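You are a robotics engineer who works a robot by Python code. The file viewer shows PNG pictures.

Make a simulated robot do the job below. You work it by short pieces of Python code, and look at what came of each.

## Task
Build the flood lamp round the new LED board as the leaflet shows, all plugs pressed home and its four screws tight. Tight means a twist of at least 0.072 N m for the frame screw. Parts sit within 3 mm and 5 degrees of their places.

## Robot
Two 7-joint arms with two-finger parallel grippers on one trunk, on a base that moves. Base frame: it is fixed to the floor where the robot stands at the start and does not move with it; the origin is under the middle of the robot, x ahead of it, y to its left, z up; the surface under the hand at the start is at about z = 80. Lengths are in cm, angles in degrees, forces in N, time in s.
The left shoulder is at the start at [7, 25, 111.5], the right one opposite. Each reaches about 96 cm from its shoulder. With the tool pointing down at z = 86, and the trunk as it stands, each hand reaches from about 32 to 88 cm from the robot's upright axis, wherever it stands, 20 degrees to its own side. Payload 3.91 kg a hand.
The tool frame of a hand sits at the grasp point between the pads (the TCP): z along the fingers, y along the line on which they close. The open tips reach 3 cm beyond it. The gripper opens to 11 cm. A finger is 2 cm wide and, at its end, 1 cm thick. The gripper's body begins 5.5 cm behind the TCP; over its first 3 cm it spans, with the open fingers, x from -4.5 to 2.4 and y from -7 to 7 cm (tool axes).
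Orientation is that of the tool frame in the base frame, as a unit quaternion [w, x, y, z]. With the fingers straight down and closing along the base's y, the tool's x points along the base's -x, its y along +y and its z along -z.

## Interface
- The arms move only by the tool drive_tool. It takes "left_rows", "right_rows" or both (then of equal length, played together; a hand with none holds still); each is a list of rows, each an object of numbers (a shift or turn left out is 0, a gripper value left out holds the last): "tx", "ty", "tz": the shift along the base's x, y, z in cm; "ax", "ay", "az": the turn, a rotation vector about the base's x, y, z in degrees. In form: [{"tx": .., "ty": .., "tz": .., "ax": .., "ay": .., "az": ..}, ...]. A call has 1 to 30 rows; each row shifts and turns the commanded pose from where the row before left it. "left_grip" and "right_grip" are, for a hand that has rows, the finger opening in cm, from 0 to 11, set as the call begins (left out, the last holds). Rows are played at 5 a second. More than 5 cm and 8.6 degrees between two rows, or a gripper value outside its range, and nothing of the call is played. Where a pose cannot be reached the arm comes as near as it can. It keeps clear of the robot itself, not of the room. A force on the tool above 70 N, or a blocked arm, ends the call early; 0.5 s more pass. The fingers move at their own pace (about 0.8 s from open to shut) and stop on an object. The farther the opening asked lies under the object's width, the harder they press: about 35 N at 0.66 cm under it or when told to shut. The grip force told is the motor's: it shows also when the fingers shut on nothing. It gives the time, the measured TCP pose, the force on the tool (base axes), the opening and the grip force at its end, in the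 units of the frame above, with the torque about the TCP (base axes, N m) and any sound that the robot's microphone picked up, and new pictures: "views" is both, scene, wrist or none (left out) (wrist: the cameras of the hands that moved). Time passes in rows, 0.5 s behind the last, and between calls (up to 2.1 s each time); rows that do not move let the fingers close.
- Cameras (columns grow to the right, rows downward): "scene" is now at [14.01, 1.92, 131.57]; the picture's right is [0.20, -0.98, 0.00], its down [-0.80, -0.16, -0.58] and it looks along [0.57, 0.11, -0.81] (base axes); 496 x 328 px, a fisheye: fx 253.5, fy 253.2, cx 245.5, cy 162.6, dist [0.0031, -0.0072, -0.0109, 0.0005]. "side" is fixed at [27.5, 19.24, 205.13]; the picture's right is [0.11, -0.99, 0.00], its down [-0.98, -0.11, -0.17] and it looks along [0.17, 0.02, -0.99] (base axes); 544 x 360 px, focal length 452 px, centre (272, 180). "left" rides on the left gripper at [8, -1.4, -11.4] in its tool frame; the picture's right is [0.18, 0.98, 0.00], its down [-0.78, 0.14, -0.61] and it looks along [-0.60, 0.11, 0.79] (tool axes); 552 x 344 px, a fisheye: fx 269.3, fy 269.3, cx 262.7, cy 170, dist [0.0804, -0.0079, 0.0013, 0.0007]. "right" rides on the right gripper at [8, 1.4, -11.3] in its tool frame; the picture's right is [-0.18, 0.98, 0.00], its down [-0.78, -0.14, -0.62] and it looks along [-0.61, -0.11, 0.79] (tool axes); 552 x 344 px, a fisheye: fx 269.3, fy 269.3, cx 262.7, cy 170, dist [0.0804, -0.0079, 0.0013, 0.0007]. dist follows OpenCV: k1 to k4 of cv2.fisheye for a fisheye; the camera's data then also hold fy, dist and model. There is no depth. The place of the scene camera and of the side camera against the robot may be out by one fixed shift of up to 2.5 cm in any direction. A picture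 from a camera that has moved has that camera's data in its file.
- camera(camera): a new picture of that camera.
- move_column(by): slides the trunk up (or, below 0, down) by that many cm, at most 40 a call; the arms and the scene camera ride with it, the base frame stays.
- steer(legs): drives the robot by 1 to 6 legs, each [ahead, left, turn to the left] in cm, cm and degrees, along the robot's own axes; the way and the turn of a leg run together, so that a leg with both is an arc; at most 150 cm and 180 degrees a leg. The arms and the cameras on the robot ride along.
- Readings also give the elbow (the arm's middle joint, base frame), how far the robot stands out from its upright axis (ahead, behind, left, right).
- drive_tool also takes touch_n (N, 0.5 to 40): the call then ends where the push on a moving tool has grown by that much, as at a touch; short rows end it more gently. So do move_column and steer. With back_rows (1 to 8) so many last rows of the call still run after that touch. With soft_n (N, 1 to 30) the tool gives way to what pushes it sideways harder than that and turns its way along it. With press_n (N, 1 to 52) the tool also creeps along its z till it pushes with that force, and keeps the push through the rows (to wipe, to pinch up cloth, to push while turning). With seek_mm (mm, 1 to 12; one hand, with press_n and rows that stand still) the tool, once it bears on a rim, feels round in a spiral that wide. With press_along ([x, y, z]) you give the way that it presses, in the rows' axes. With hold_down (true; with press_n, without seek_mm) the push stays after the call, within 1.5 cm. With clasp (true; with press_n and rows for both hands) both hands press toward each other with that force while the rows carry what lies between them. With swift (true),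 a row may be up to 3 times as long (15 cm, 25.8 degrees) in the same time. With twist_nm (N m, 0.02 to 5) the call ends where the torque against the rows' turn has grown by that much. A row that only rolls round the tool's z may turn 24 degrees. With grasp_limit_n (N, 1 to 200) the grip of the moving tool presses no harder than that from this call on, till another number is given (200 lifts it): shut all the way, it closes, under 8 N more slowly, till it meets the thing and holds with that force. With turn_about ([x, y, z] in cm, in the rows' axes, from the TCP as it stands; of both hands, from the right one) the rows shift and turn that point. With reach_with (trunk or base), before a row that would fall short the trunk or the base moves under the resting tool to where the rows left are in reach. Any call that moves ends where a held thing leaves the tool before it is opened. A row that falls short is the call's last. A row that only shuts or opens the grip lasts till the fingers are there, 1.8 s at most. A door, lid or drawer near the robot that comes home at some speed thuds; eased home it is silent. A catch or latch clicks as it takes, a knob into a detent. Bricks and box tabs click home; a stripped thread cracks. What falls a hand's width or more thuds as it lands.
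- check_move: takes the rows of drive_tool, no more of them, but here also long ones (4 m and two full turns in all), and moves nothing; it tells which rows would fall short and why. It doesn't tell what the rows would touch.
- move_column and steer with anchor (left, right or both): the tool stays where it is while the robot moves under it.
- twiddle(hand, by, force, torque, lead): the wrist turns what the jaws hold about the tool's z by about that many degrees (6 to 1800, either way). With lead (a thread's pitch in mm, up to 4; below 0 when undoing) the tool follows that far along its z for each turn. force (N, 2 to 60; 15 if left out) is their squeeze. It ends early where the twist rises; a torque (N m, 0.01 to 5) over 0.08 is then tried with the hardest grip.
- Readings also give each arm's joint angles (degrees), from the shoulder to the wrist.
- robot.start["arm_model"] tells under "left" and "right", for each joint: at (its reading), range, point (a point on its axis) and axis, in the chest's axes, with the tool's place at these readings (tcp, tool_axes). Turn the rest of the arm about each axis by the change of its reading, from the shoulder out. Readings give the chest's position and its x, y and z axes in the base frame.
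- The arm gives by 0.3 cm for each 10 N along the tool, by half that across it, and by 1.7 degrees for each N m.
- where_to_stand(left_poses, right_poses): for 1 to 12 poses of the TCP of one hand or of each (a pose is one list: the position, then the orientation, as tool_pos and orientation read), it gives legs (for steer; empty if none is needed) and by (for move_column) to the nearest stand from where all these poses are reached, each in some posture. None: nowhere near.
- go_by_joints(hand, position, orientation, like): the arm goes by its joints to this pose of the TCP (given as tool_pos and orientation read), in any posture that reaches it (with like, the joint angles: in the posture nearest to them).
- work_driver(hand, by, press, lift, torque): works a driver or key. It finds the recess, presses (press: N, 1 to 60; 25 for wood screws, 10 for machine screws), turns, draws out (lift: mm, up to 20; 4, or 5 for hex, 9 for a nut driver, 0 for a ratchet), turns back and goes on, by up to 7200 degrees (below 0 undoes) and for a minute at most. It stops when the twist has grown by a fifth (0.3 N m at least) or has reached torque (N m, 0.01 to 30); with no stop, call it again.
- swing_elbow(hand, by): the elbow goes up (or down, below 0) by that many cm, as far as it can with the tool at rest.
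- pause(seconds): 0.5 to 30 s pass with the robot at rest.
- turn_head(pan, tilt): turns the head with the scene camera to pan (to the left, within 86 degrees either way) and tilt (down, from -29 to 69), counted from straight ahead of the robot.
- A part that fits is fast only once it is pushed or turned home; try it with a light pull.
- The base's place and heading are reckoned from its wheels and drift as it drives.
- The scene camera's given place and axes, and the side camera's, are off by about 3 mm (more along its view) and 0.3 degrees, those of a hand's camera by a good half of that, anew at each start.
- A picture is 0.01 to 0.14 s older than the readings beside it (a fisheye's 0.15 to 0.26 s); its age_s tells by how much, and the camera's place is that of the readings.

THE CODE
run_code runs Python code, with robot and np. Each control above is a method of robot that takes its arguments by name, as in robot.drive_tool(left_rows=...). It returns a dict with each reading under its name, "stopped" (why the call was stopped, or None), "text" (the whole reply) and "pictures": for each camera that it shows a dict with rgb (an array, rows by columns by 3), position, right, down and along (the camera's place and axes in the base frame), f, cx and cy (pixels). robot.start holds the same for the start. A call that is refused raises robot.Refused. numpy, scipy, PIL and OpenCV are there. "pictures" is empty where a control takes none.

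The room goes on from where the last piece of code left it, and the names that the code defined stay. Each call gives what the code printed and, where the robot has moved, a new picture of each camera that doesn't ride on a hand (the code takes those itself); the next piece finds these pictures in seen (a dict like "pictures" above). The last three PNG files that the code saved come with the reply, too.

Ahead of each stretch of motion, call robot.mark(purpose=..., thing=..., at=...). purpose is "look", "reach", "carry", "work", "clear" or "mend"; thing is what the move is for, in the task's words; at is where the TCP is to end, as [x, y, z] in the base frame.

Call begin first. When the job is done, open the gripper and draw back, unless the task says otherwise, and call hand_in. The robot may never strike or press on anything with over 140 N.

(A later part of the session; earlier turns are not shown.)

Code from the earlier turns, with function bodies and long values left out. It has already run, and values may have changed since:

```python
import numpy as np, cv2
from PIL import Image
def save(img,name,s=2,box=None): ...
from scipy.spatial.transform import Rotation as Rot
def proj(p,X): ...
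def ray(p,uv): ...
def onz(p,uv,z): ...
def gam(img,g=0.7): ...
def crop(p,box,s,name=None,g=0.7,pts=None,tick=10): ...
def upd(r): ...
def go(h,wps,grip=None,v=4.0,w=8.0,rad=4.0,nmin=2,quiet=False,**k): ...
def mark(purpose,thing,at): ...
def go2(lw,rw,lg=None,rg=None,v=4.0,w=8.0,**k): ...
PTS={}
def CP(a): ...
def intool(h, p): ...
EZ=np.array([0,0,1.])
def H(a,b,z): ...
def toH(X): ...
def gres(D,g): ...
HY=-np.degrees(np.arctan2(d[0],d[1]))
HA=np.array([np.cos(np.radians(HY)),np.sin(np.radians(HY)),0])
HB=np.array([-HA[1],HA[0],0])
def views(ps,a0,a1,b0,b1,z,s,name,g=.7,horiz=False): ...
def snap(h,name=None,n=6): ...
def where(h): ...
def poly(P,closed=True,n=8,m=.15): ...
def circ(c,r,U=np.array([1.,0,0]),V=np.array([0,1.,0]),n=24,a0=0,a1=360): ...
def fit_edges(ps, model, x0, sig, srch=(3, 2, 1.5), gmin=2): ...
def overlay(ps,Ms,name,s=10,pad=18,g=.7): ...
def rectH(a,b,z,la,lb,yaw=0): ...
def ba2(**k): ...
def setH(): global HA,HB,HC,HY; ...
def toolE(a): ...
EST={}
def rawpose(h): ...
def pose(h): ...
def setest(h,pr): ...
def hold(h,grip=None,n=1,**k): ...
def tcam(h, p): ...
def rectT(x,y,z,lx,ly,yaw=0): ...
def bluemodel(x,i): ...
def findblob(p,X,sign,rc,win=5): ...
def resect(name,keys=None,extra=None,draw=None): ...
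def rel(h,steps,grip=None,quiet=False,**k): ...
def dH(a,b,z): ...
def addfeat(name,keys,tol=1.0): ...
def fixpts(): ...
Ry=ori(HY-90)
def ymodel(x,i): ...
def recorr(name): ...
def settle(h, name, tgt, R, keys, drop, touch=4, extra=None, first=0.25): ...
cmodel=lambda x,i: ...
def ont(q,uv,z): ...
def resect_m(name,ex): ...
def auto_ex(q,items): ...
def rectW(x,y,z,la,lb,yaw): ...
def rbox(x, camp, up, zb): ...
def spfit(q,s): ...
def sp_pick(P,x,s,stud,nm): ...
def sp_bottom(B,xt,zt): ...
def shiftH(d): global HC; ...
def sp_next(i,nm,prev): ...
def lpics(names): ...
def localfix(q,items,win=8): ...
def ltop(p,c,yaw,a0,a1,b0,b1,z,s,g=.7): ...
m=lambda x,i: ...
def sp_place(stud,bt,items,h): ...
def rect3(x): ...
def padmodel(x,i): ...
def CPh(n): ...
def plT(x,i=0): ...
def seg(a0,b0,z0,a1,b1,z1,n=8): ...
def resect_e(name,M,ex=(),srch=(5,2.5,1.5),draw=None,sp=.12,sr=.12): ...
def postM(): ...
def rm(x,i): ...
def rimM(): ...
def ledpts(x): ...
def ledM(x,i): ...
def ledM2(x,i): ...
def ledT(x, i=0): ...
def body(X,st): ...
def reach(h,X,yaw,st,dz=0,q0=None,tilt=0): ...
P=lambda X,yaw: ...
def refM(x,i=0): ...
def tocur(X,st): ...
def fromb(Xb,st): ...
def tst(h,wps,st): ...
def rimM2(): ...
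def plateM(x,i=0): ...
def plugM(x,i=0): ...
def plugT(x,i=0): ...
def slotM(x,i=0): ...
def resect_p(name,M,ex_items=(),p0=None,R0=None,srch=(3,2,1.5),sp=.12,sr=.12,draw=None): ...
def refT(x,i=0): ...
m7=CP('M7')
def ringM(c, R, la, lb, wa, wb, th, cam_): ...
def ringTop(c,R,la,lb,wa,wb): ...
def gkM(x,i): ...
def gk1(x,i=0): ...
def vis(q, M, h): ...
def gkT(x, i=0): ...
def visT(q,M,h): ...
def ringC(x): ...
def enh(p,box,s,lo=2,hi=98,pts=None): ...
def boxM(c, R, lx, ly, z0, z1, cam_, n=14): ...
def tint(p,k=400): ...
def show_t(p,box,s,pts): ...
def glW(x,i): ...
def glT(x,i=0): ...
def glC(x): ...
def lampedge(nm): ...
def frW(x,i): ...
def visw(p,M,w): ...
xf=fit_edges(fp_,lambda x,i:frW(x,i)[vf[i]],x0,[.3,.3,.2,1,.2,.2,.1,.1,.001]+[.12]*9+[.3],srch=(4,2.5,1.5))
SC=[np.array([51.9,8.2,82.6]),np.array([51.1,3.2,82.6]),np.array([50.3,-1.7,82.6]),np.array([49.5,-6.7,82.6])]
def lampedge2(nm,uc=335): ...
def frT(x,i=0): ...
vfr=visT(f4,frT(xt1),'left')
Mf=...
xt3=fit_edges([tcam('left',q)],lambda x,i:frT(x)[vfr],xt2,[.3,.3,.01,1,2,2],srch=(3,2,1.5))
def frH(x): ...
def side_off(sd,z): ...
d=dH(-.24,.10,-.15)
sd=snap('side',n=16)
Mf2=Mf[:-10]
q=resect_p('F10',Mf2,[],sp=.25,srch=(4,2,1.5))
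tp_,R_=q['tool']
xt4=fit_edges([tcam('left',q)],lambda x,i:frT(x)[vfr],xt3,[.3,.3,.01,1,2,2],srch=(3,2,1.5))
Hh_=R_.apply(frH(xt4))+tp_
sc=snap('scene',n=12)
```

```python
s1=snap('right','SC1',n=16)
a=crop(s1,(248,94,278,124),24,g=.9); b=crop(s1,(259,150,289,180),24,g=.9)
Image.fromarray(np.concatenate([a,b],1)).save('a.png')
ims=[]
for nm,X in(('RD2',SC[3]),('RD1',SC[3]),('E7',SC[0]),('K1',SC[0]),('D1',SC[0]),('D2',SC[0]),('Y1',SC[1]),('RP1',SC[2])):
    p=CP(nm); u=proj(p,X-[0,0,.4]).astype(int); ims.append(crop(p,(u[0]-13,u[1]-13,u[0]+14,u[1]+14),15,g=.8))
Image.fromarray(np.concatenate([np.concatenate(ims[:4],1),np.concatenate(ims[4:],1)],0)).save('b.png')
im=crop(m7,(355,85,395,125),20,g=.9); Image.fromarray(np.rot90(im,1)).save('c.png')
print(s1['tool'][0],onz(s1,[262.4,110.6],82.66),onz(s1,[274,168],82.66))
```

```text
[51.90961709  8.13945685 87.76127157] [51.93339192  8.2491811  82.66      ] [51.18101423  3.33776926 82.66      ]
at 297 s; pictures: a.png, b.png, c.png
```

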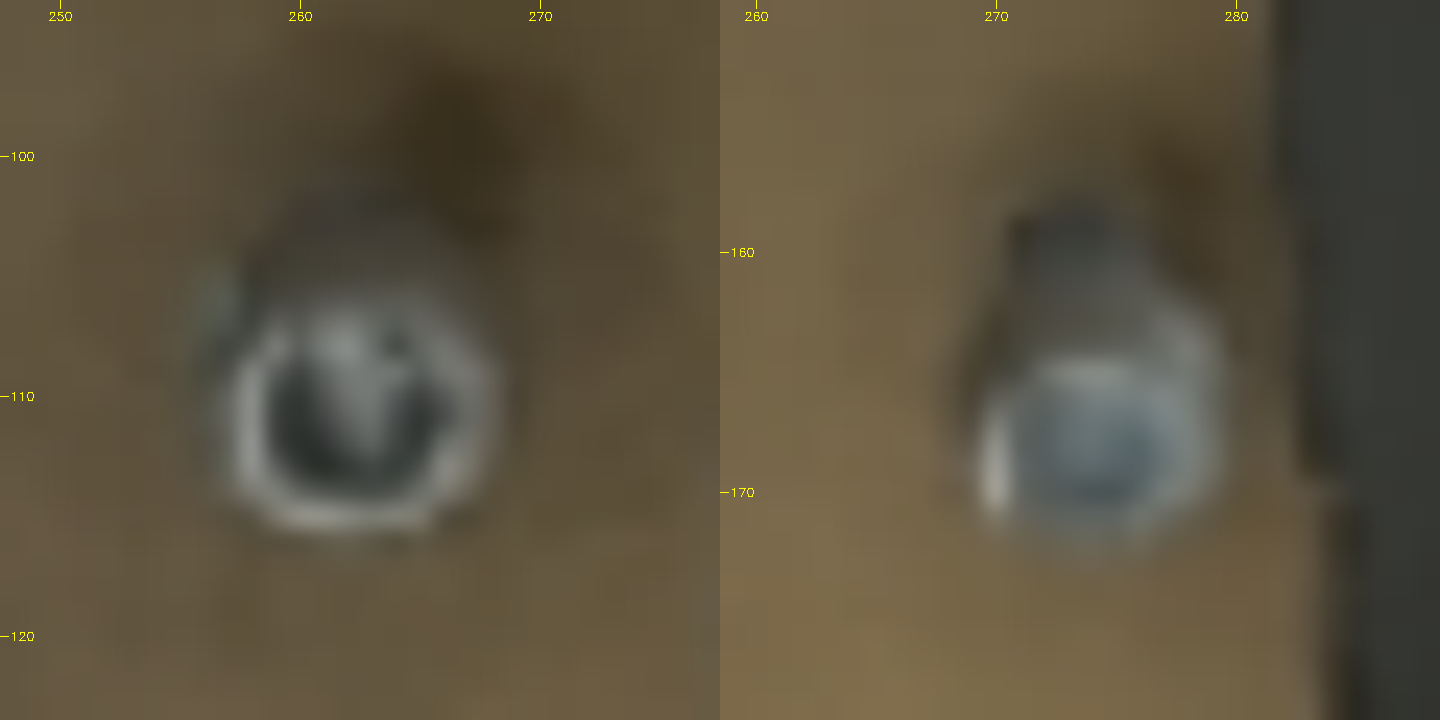

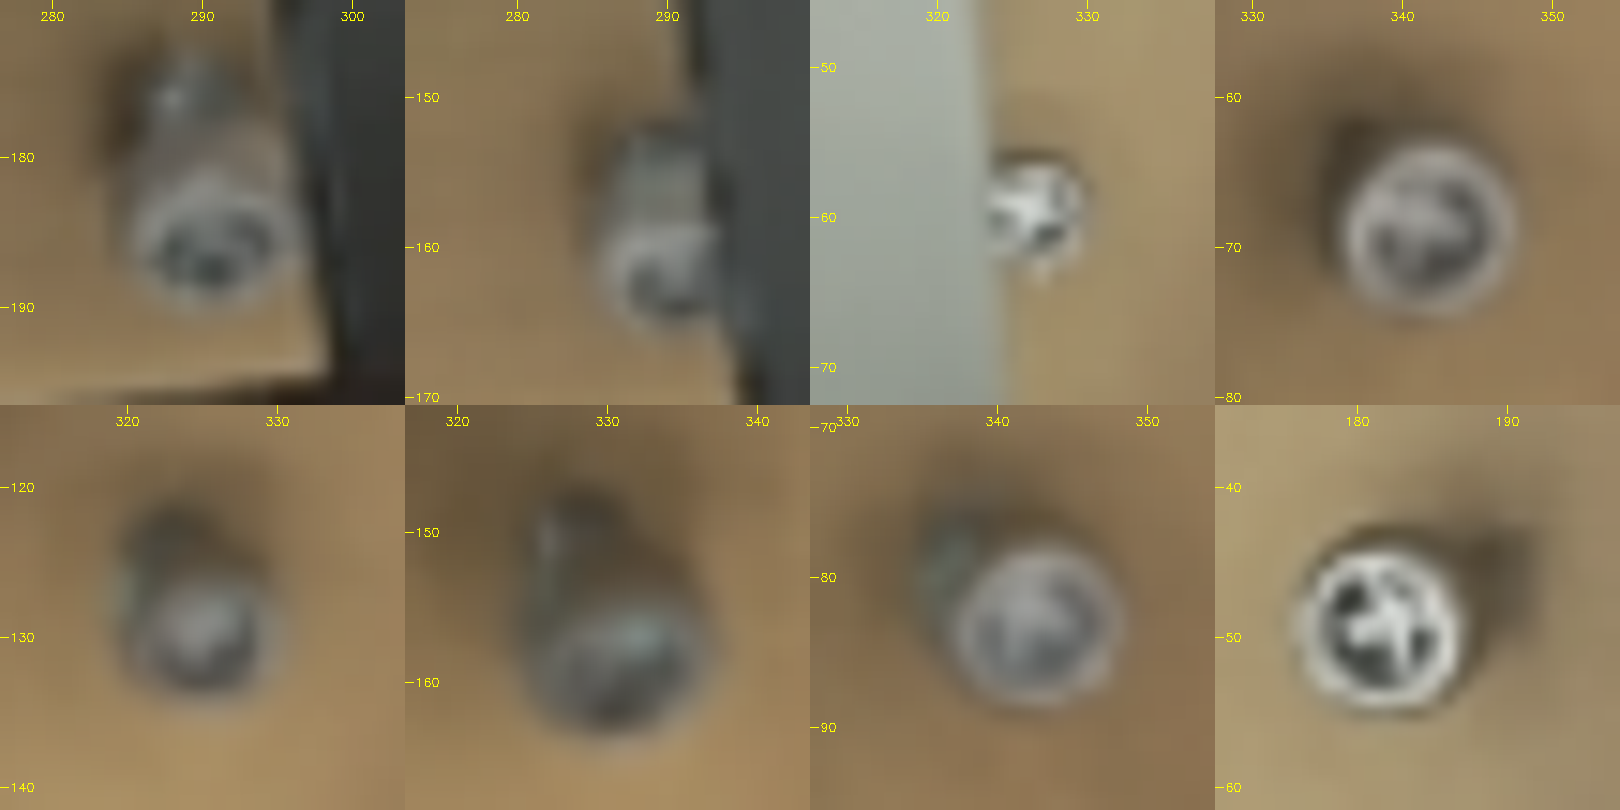

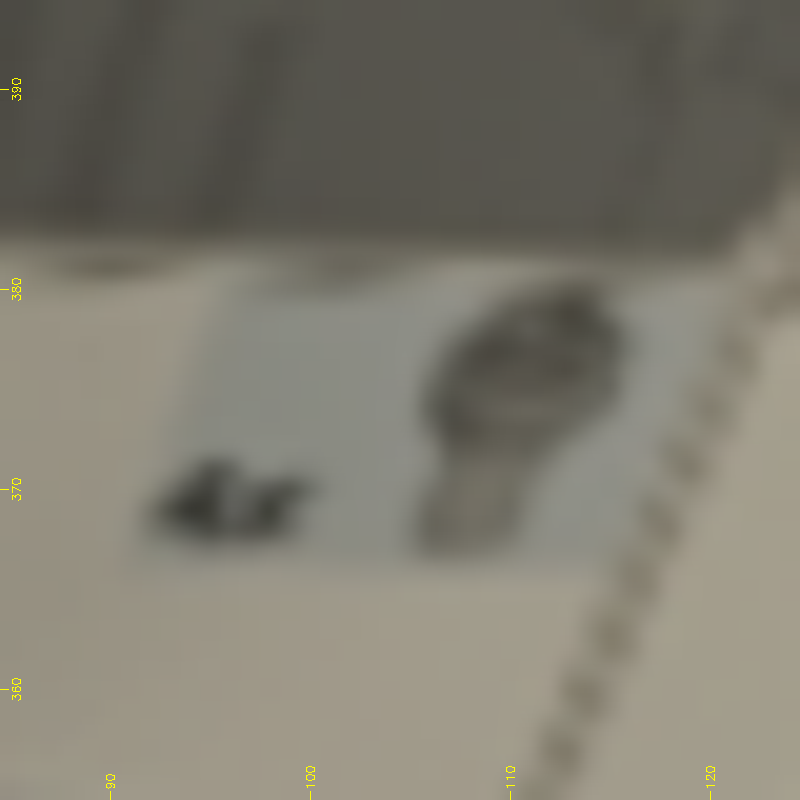

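```python
mark('clear','frame',(55,62,106))
r=rel('left',[(0,0,0),(0,0,0),(0,0,.6),(0,0,1.6),tuple(dH(.3,.8,2.2))],grip=2.8)
qa=snap('left','F11',n=10)
h0=onz(s1,[262.4,110.5],82.66); setest('right',s1['tool'])
gs=np.array([h0[0],h0[1],85.22])+dH(.07,0,0)
mark('reach','first screw',gs)
r=go2([(H(9,12,101),Ry),((55,62,106),Ry)],[(gs+[0,0,1],Ry),(gs,Ry)])
s2=snap('right','SC2',n=12); ts=tcam('right',s2)
pts=proj(ts,np.r_[circ(np.array([0,-.07,2.56]),.4,n=16)[:,:3],[[sx,-.07+sy*1.08,3] for sx in(1,-1) for sy in(1,-1)]])
crop(s2,(225,100,300,160),14,'a.png',g=.8,pts=pts); crop(qa,(0,0,330,230),4,'b.png',g=.65)
```

```text
left [44.0, 37.0, 95.82] ypr [-9.901e+01  1.000e-02 -1.600e-01] F [1.0, 0.8, -0.2] M [0.0, 0.01, -0.01] w 2.87 g 0.0 J [82.1, 37.6, -75.5, 111.4, 87.6, -101.2, -49.1] elb [18.64, 63.18, 107.6]
 t 298.4 stopped None ["left joints allow a turn about the tool's z of: [120.0, -220.0]"]
left [55.16, 61.98, 105.72] ypr [-9.901e+01 -1.600e-01 -1.000e-02] F [-0.2, 0.4, -0.2] M [-0.01, 0.02, 0.02] w 2.87 g 0.0 J [93.8, 37.4, -76.6, 66.2, 86.1, -105.4, -93.4] elb [18.94, 63.07, 115.02]
right [51.87, 8.25, 85.34] ypr [-9.892e+01  1.600e-01  1.000e-02] F [-0.3, -0.2, 0.2] M [-0.01, 0.03, 0.01] w 2.16 g 0.1 J [80.4, 43.2, -91.6, 118.1, -100.2, 86.2, 17.2] elb [55.22, -28.58, 107.73]
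 t 300.7 stopped None ["left joints allow a turn about the tool's z of: [70.0, -260.0]", "right joints allow a turn about the tool's z of: [160.0, -190.0]"]
at 301 s; pictures: scene, side, a.png, b.png
```

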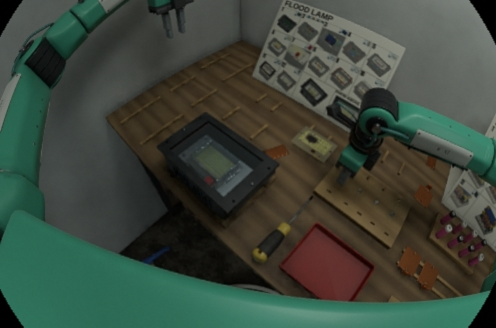

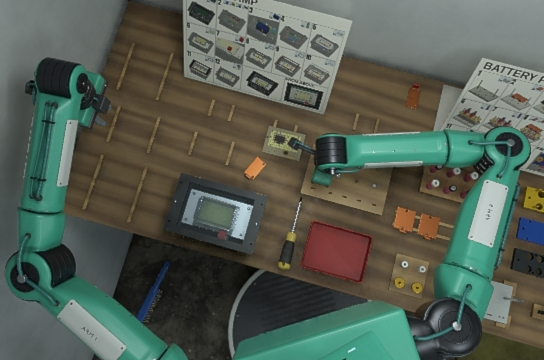

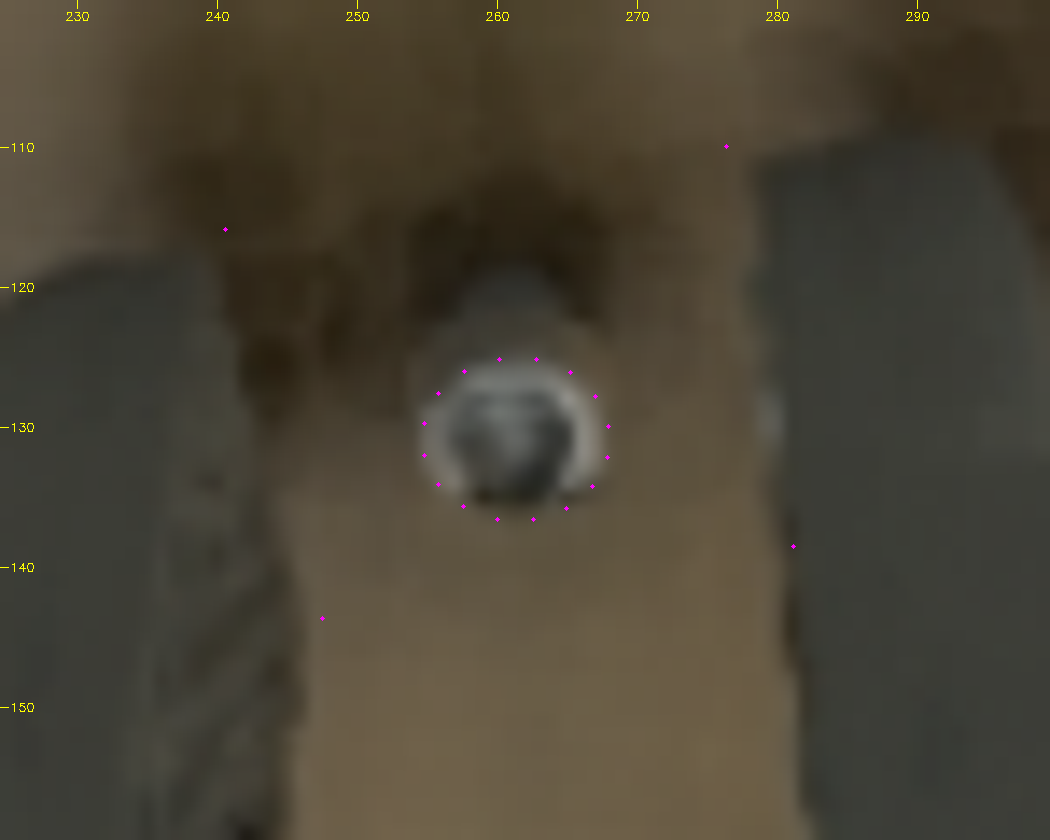

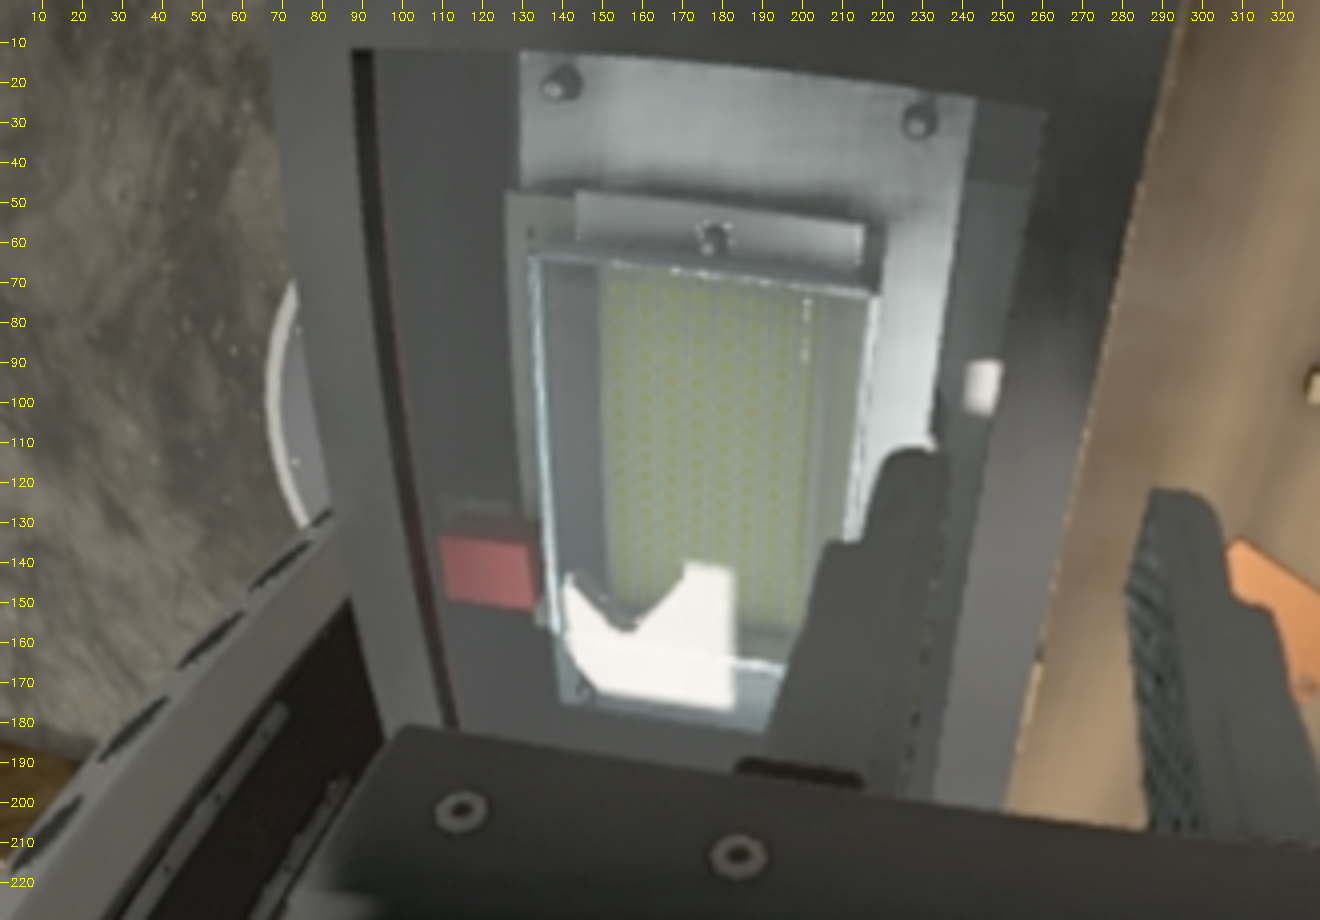

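```python
r=hold('right',0.3,n=2)
s3=snap('right','SC3',n=12)
tRF=H(5.13,-10.92,91.9)
mark('carry','first screw',tRF)
r=rel('right',[(0,0,.4),(0,0,.9),(0,0,1.3)])
s4=snap('right','SC4',n=12); sc=snap('scene',n=16)
u=proj(sc,s4['tool'][0]-[0,0,3]).astype(int)
Image.fromarray(np.concatenate([crop(s3,(240,100,285,145),14,g=.8,pts=pts),crop(s4,(240,100,285,145),14,g=.8,pts=pts),crop(sc,(u[0]-10,u[1]-10,u[0]+11,u[1]+11),30,g=.6)],1)).save('a.png')
```

```text
right [51.83, 8.22, 85.34] ypr [-98.92  -0.1    0.24] F [-0.2, 0.1, -0.2] M [0.03, 0.01, 0.01] w 0.77 g 26.1 J [80.4, 43.4, -91.6, 118.4, -100.7, 86.1, 17.5] elb [54.97, -28.99, 107.77]
 t 301.5 stopped None ["right joints allow a turn about the tool's z of: [160.0, -190.0]"]
right [51.85, 8.16, 87.95] ypr [-98.92  -0.1    0.24] F [0.8, -0.2, 1.0] M [0.02, 0.0, -0.03] w 0.76 g 25.5 J [82.4, 43.6, -89.9, 119.2, -97.9, 88.1, 17.6] elb [54.55, -28.91, 108.4]
 t 302.6 stopped None ["right joints allow a turn about the tool's z of: [150.0, -190.0]"]
at 303 s; pictures: scene, side, a.png
```

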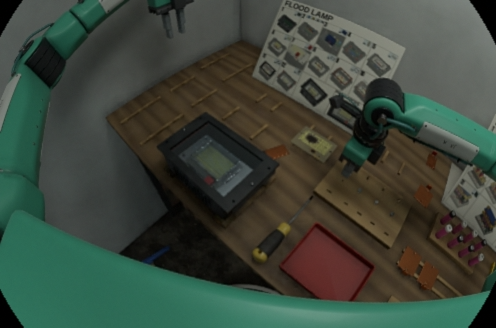

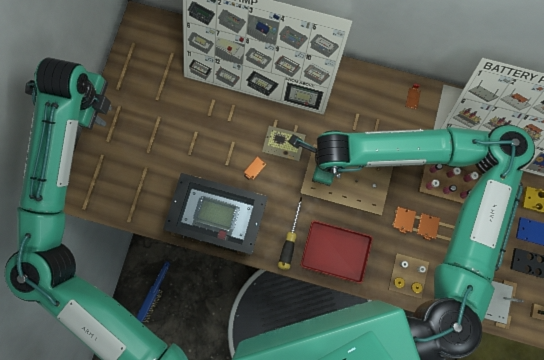

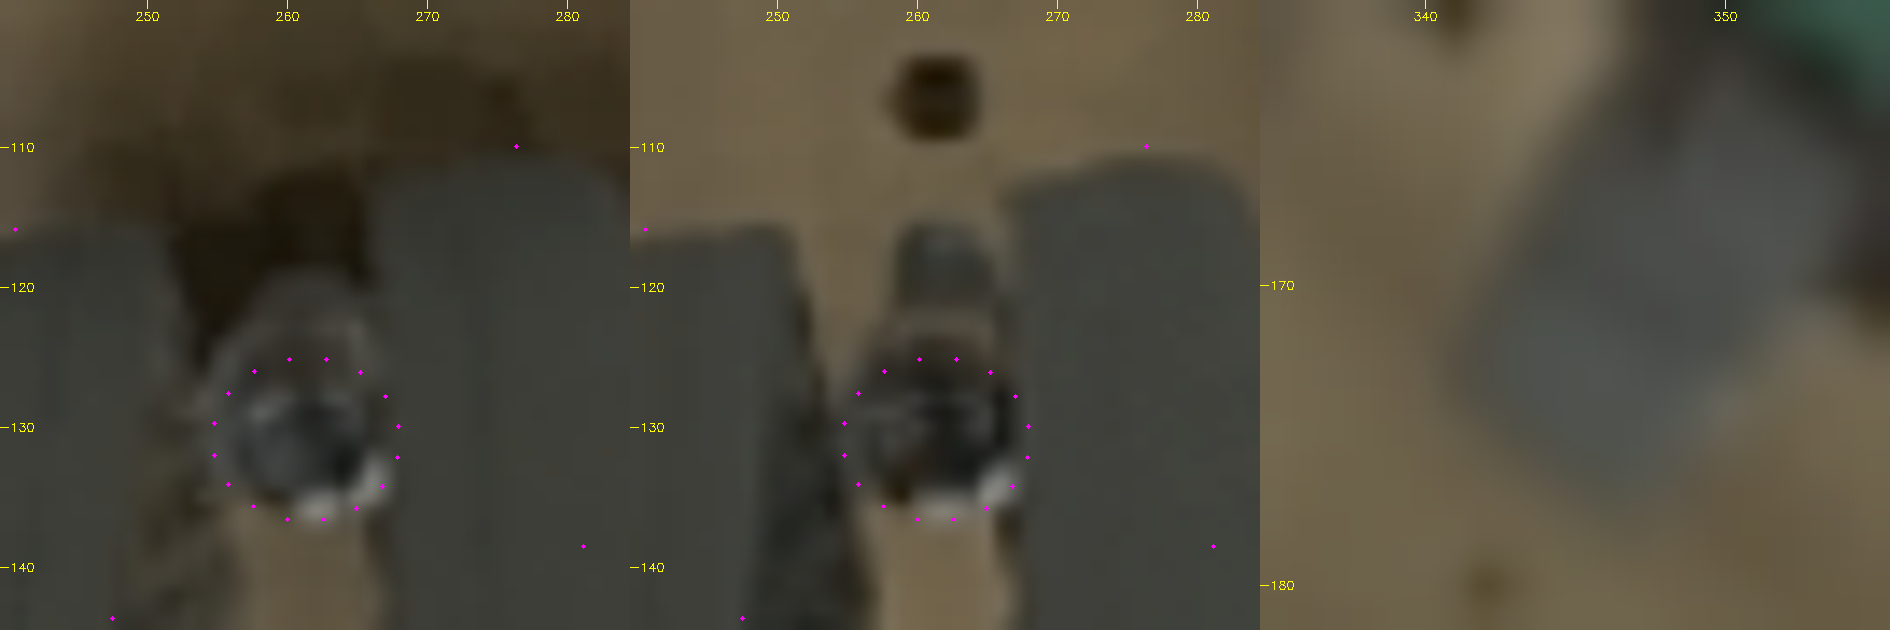

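```python
ts=tcam('right',s4)
for z in(2.56,2.87,3.6,3.9,4.1,4.3,4.5):
    print(z,proj(ts,np.array([[0,-.07,z],[.2,-.07,z],[.4,-.07,z]])).round(1).tolist())
print('tray hole in tool',ont(ts,[261.4,106.4],s4['tool'][0][2]-81.6).round(3), s4['tool'][0])
r=go('right',[(np.array([49,11,94]),Ry),(H(5.5,-12.5,97.5),Ry),(tRF+[0,0,4.2],Ry),(tRF+[0,0,2.4],Ry)],v=3.6,rad=3)
q=snap('right','SC5',n=12)
FH={'RF':H(5.13,-10.92,88.97),'RN':H(-5.27,-10.92,88.97),'LN':H(-5.27,10.84,88.97),'LF':H(5.13,10.84,88.97),'pR':H(-.07,-10.9,88.97),'pL':H(-.07,10.82,88.97)}
crop(q,(90,20,340,180),6,'a.png',g=.65,pts=proj(q,np.array(list(FH.values())))); where('right')
```

```text
2.56 [[261.4, 131.0], [260.8, 128.1], [260.2, 125.2]]
2.87 [[261.4, 128.5], [260.8, 125.6], [260.2, 122.7]]
3.6 [[261.5, 122.8], [260.9, 120.1], [260.3, 117.2]]
3.9 [[261.5, 120.6], [260.9, 117.9], [260.3, 115.1]]
4.1 [[261.5, 119.2], [260.9, 116.5], [260.4, 113.7]]
4.3 [[261.5, 117.8], [261.0, 115.1], [260.4, 112.4]]
4.5 [[261.5, 116.4], [261.0, 113.8], [260.4, 111.0]]
tray hole in tool [-0.116 -0.109  6.365] [51.94772424  8.36213257 87.96518497]
right [39.88, 23.28, 94.31] ypr [-9.908e+01  4.100e-01 -5.000e-02] F [0.6, -0.5, -0.5] M [0.02, -0.02, 0.04] w 0.76 g 26.4 J [89.9, 16.2, -86.5, 113.8, -88.7, 93.4, 39.6] elb [56.47, -9.71, 111.52]
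 t 305.3 stopped None ["right joints allow a turn about the tool's z of: [130.0, -210.0]"]
right true [39.93 23.28 94.36] H [  5.03 -10.95  94.36] ypr [-9.904e+01  2.900e-01 -5.000e-02]
at 305 s; pictures: scene, side, a.png
```

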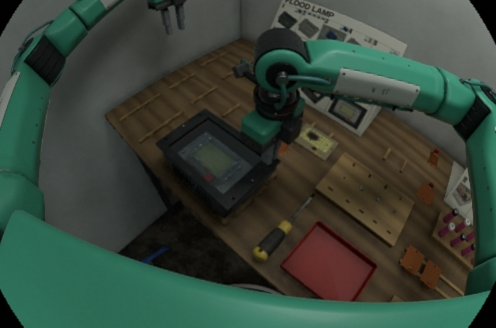

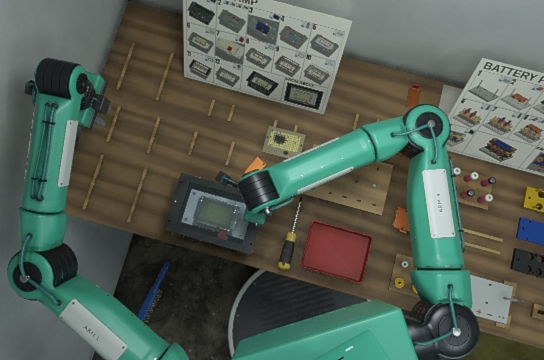

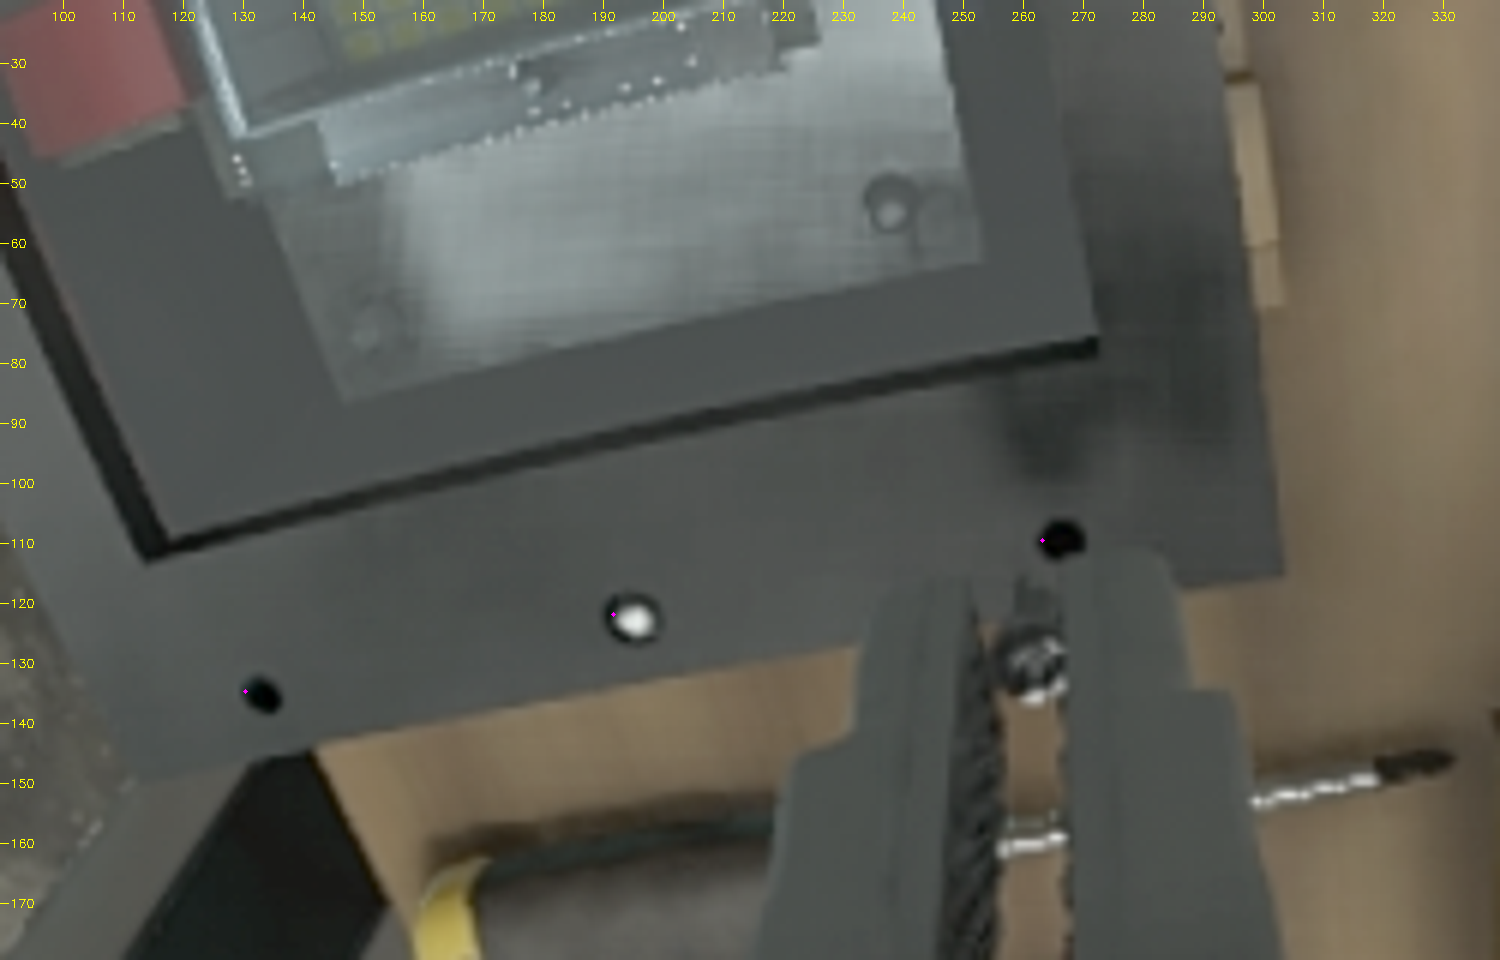

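```python
FC=H(-.07,-.04,88.97)
for k,(a,b) in dict(fRF=(5.2,-10.88),fRN=(-5.2,-10.88),fLN=(-5.2,10.88),fLF=(5.2,10.88),fpR=(0,-10.87),fpL=(0,10.87)).items(): PTS[k]=FC+dH(a,b,0)
def frameM(q,h='right',skip=()):
    M=ringTop(FC,Rot.from_euler('z',HY,degrees=True),xf[4],xf[5],xf[6],xf[7])
    # only edges whose side face is turned away (clean silhouettes), plus the holes
    cl=toH(q['position']); keep=np.ones(len(M),bool); i=0
    for ax,L,w in((0,xf[4],xf[6]),(1,xf[5],xf[7])):
        for s in(1,-1):
            for inner in(0,1):
                v=s*(L/2-inner*w); facing=(cl[ax]-v)*s*(-1 if inner else 1)>-1.5
                if facing and not inner: keep[i:i+16]=False
                i+=16
    M=np.concatenate([M[keep]]+[circ(PTS[k],.24,n=10) for k in('fRF','fRN','fLN','fLF') if k not in skip]+[circ(PTS[k],.34,n=10) for k in()])
    return M[vis(q,M,h)]
Mfr=frameM(q)
q=resect_p('SC5',Mfr,[],p0=q['tool'][0]+dH(-.22,0,0),sp=.2,srch=(3,2,1.5),draw='a.png')
tp_,R_=q['tool']; ts=tcam('right',q)
print('hole in tool',R_.inv().apply(PTS['fRF']-tp_).round(3), ont(ts,[266.3,109.3],R_.inv().apply(PTS['fRF']-tp_)[2]).round(3))
crop(q,(245,100,285,145),20,'b.png',g=.6,pts=proj(ts,np.r_[circ(np.array([0,-.07,2.56]),.4,n=16)[:,:3],circ(np.array([0,-.07,4.25]),.2,n=10)[:,:3]]))
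```

```text
resect SC5 61 / 62 rms 0.49 [-0.18  0.17  0.03 -0.21 -0.05 -0.07] []
right true [39.8  23.42 94.48] H [  4.88 -10.84  94.48] ypr [-9.908e+01  3.800e-01  3.000e-02]
hole in tool [-0.045  0.243  5.509] [-0.011  0.258  5.509]
at 305 s; pictures: a.png, b.png
```

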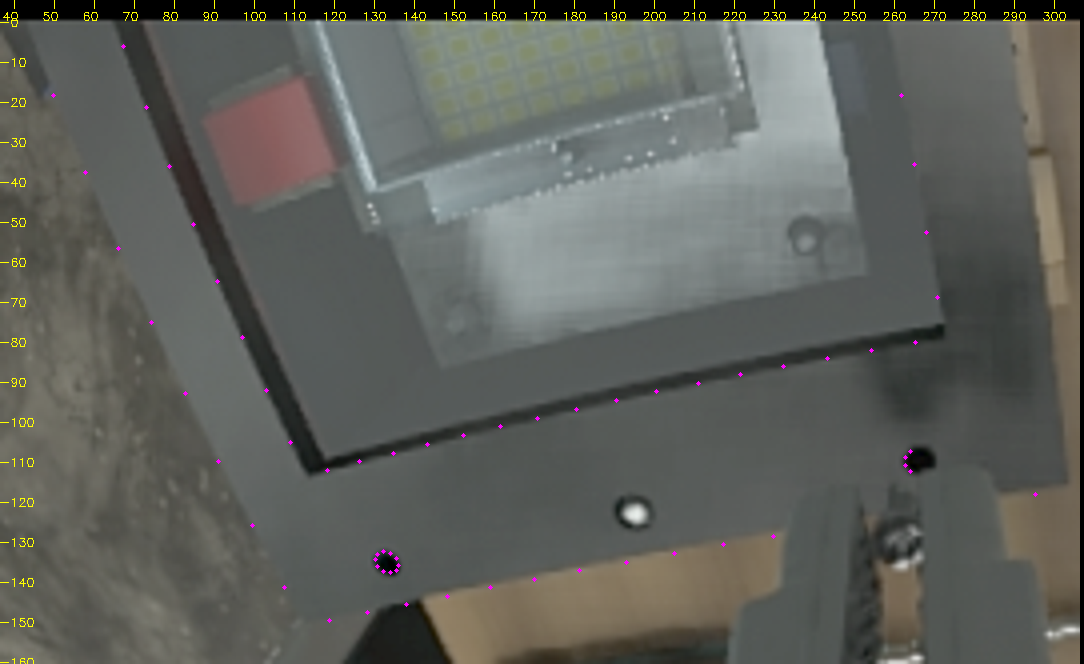

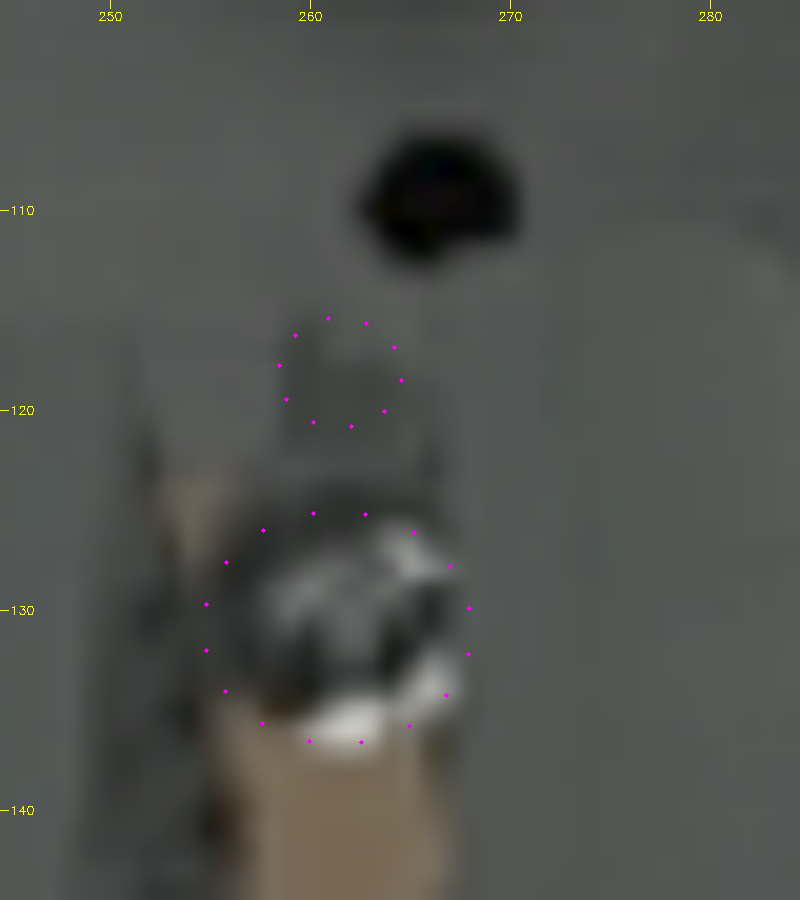

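```python
TIP=np.array([-.02,-.06,4.25])
d=PTS['fRF']-(tp_+R_.apply(TIP)); print(d@np.array([HA,HB,EZ]).T)
dd=np.r_[d[:2]*.85,d[2]+.35]
r=rel('right',[tuple(dd*[.7,.7,.45]),tuple(dd*[.3,.3,.55])])
q=snap('right','SC6',n=12); q=resect_p('SC6',frameM(q,skip=('fRF',)),[],p0=tp_+dd,sp=.2,srch=(3,2,1.5))
tp_,R_=q['tool']; ts=tcam('right',q); d=PTS['fRF']-(tp_+R_.apply(TIP)); print(d@np.array([HA,HB,EZ]).T)
crop(q,(245,100,285,145),20,'a.png',g=.6,pts=np.r_[proj(ts,circ(TIP,.2,n=10)[:,:3]),proj(q,circ(PTS['fRF'],.26,n=16)[:,:3])])
```

```text
[ 0.30392851 -0.03291054 -1.25914056]
right [40.12, 23.16, 93.54] ypr [-9.908e+01  4.100e-01 -5.000e-02] F [-0.8, 0.8, 0.5] M [0.02, 0.0, -0.02] w 0.76 g 26.6 J [89.2, 16.5, -87.2, 113.6, -89.8, 92.9, 39.0] elb [56.52, -10.45, 111.02]
 t 306.1 stopped None ["right joints allow a turn about the tool's z of: [130.0, -210.0]"]
resect SC6 59 / 59 rms 0.51 [-0.    0.25 -0.01 -0.35 -0.14 -0.07] []
right true [40.21 23.31 93.65] H [  5.31 -10.89  93.65] ypr [-98.98   0.67   0.15]
[-0.12961906  0.03652483 -0.43385949]
at 306 s; pictures: scene, side, a.png
```

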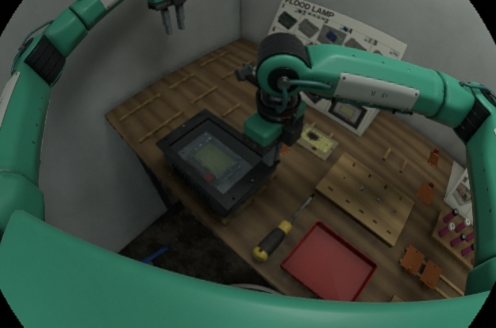

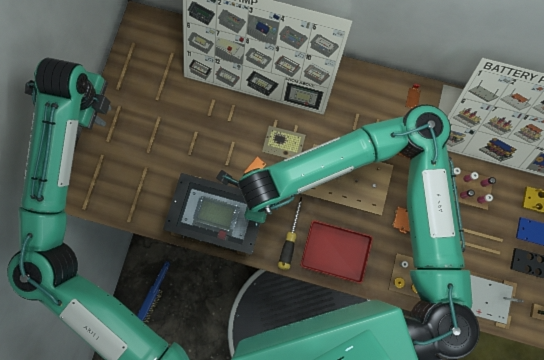

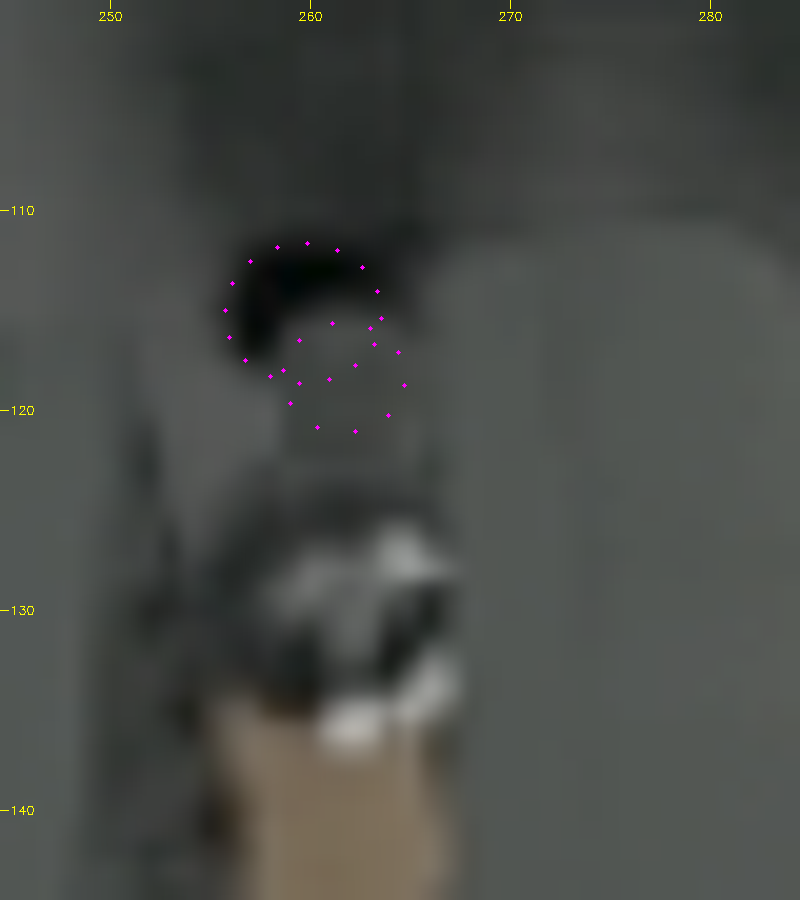

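```python
r=rel('right',[tuple(dH(-.085,0,-.15))]+[(0,0,-.18)]*8,touch_n=3.5)
q=snap('right','SC7',n=12); q=resect_p('SC7',frameM(q,skip=('fRF',)),[],sp=.25,srch=(4,2,1.5))
tp_,R_=q['tool']; ts=tcam('right',q); d=PTS['fRF']-(tp_+R_.apply(TIP)); print(d@np.array([HA,HB,EZ]).T)
crop(q,(245,100,285,145),20,'a.png',g=.6,pts=np.r_[proj(ts,circ(np.array([0,-.07,2.56]),.4,n=16)[:,:3]),proj(q,circ(PTS['fRF'],.26,n=16)[:,:3])])
```

```text
right [40.3, 23.19, 92.64] ypr [-9.908e+01  4.100e-01 -5.000e-02] F [-0.4, -0.2, -1.0] M [0.01, -0.01, -0.01] w 0.76 g 26.6 J [88.4, 16.6, -87.9, 113.6, -90.8, 92.3, 39.0] elb [56.2, -10.2, 110.12]
 t 308.1 stopped stopped in row 7 (right hand): the force on the tool changed by as much as was asked; the commanded pose now lies on the row's line, as far along as the tool got ["right joints allow a turn about the tool's z of: [130.0, -210.0]", "stopped in row 7 (right hand): the force on the tool changed by as much as was asked; the commanded pose now lies on the row's line, as far along as the tool got"]
resect SC7 50 / 57 rms 0.65 [-0.1  -0.43 -0.06  0.76 -0.07 -1.32] []
right true [40.04 22.92 92.4 ] H [  5.21 -11.29  92.4 ] ypr [-100.26   -0.44   -0.2 ]
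[-0.00390836  0.35802053  0.82349228]
at 308 s; pictures: scene, side, a.png
```

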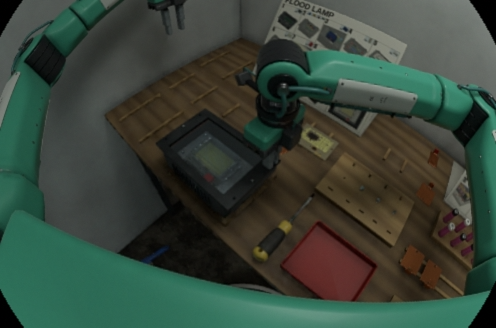

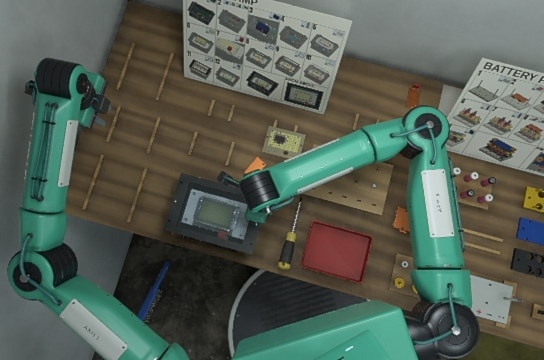

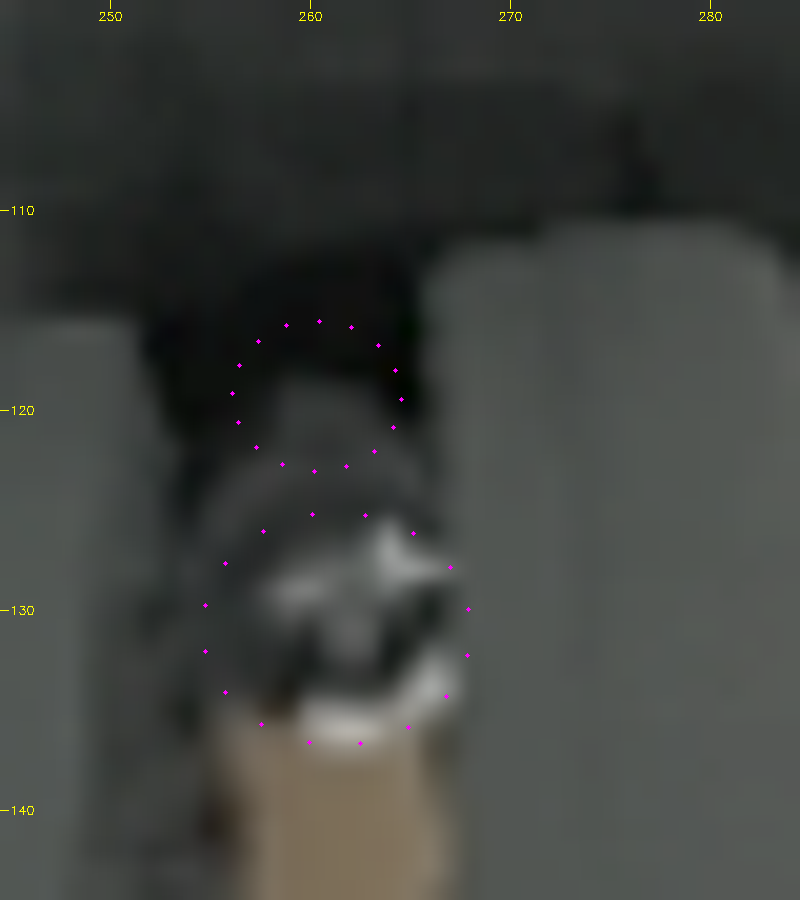

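```python
EST.pop('right',None)
mark('work','first screw',tRF)
r=upd(robot.twiddle(hand='right',by=720,lead=0.7,force=15)); print(r['text'])
q=snap('right','SC8',n=12); ts=tcam('right',q)
crop(q,(215,80,315,170),10,'a.png',g=.6,pts=proj(ts,circ(np.array([0,-.07,2.56]),.4,n=16)[:,:3]))
```

```text
clock: 362.5
left_tool_pos: [55.04, 62.06, 105.6]
left_orientation: [-0.001, 0.76, 0.65, 0.001]
left_wrist_force: [0.1, 0.7, 1.0]
left_mean force: [0.25, -0.13, -0.16]
left_moment: [0.0, -0.02, 0.02]
left_grip_width: 2.87
left_grasp_force: 0.0
left_joint angles: [94.6, 37.0, -76.2, 65.6, 86.1, -106.4, -93.5]
left_elbow: [18.89, 63.14, 114.53]
right_tool_pos: [40.19, 23.28, 92.14]
right_orientation: [0.0, 0.965, 0.264, -0.002]
right_wrist_force: [-0.7, -0.9, 0.4]
right_mean force: [-0.07, -0.26, -0.11]
right_moment: [-0.01, 0.04, 0.02]
right_grip_width: 1.44
right_grasp_force: 0.0
right_joint angles: [82.9, 16.0, -83.1, 113.4, -94.4, 97.2, 88.9]
right_elbow: [56.04, -9.91, 107.05]
trunk travel left (down, up): [-55.0, 39.0]
robot x, y, heading: [0.66, 3.81, 22.9]
stands out: [78.7, 29.0, 55.5, 40.3]
chest position: [1.24, 4.04, 111.48]
chest axes: [[0.9211, 0.3894, -0.0045], [-0.3894, 0.9211, -0.001], [0.0037, 0.0027, 1.0]]
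head pan, tilt: [11.3, 54.1]
fingers rolled: 720.0
strokes: 8
at 363 s; pictures: scene, side, a.png
```

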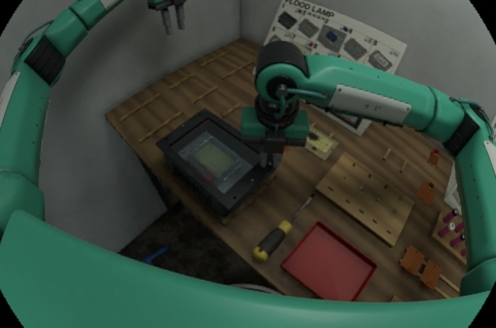

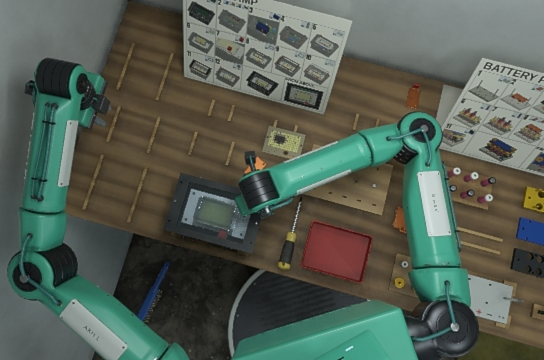

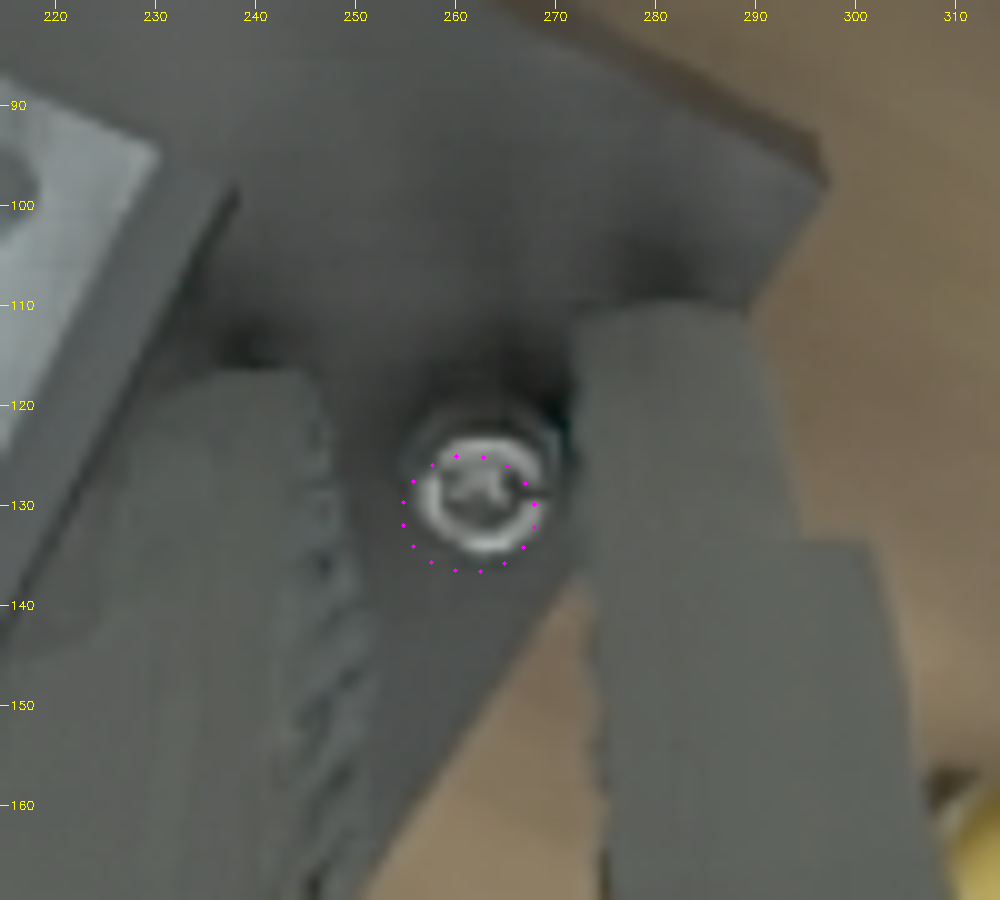

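```python
save(gam(q['rgb'],.6),'a.png',2.5)
Mfr=frameM(q,skip=('fRF',)); print(len(Mfr))
q=resect_p('SC8',Mfr,[],sp=.2,sr=.1,srch=(4,2,1.5),draw='b.png')
def headz(q,key,uv):
    # height at which the ray through uv passes the hole's axis
    d=ray(q,np.array(uv,float)); P0=q['position']; t=((PTS[key][:2]-P0[:2])@d[:2])/(d[:2]@d[:2]); X=P0+t*d
    return X[2],(X-PTS[key])[:2]
print(headz(q,'fRF',(263,128.7)))
sc=snap('scene',n=16); u=proj(sc,PTS['fRF']).astype(int); crop(sc,(u[0]-15,u[1]-15,u[0]+15,u[1]+15),25,'c.png',g=.6)
```

```text
40
resect SC8 39 / 40 rms 0.38 [-0.31 -0.28 -0.09 -0.08  0.   -0.64] []
right true [39.97 23.26 92.23] H [  5.08 -10.97  92.23] ypr [-1.4996e+02  1.3000e-01  3.0000e-02]
(np.float64(89.54364257998012), array([ 0.01601346, -0.04412597]))
at 363 s; pictures: a.png, b.png, c.png
```

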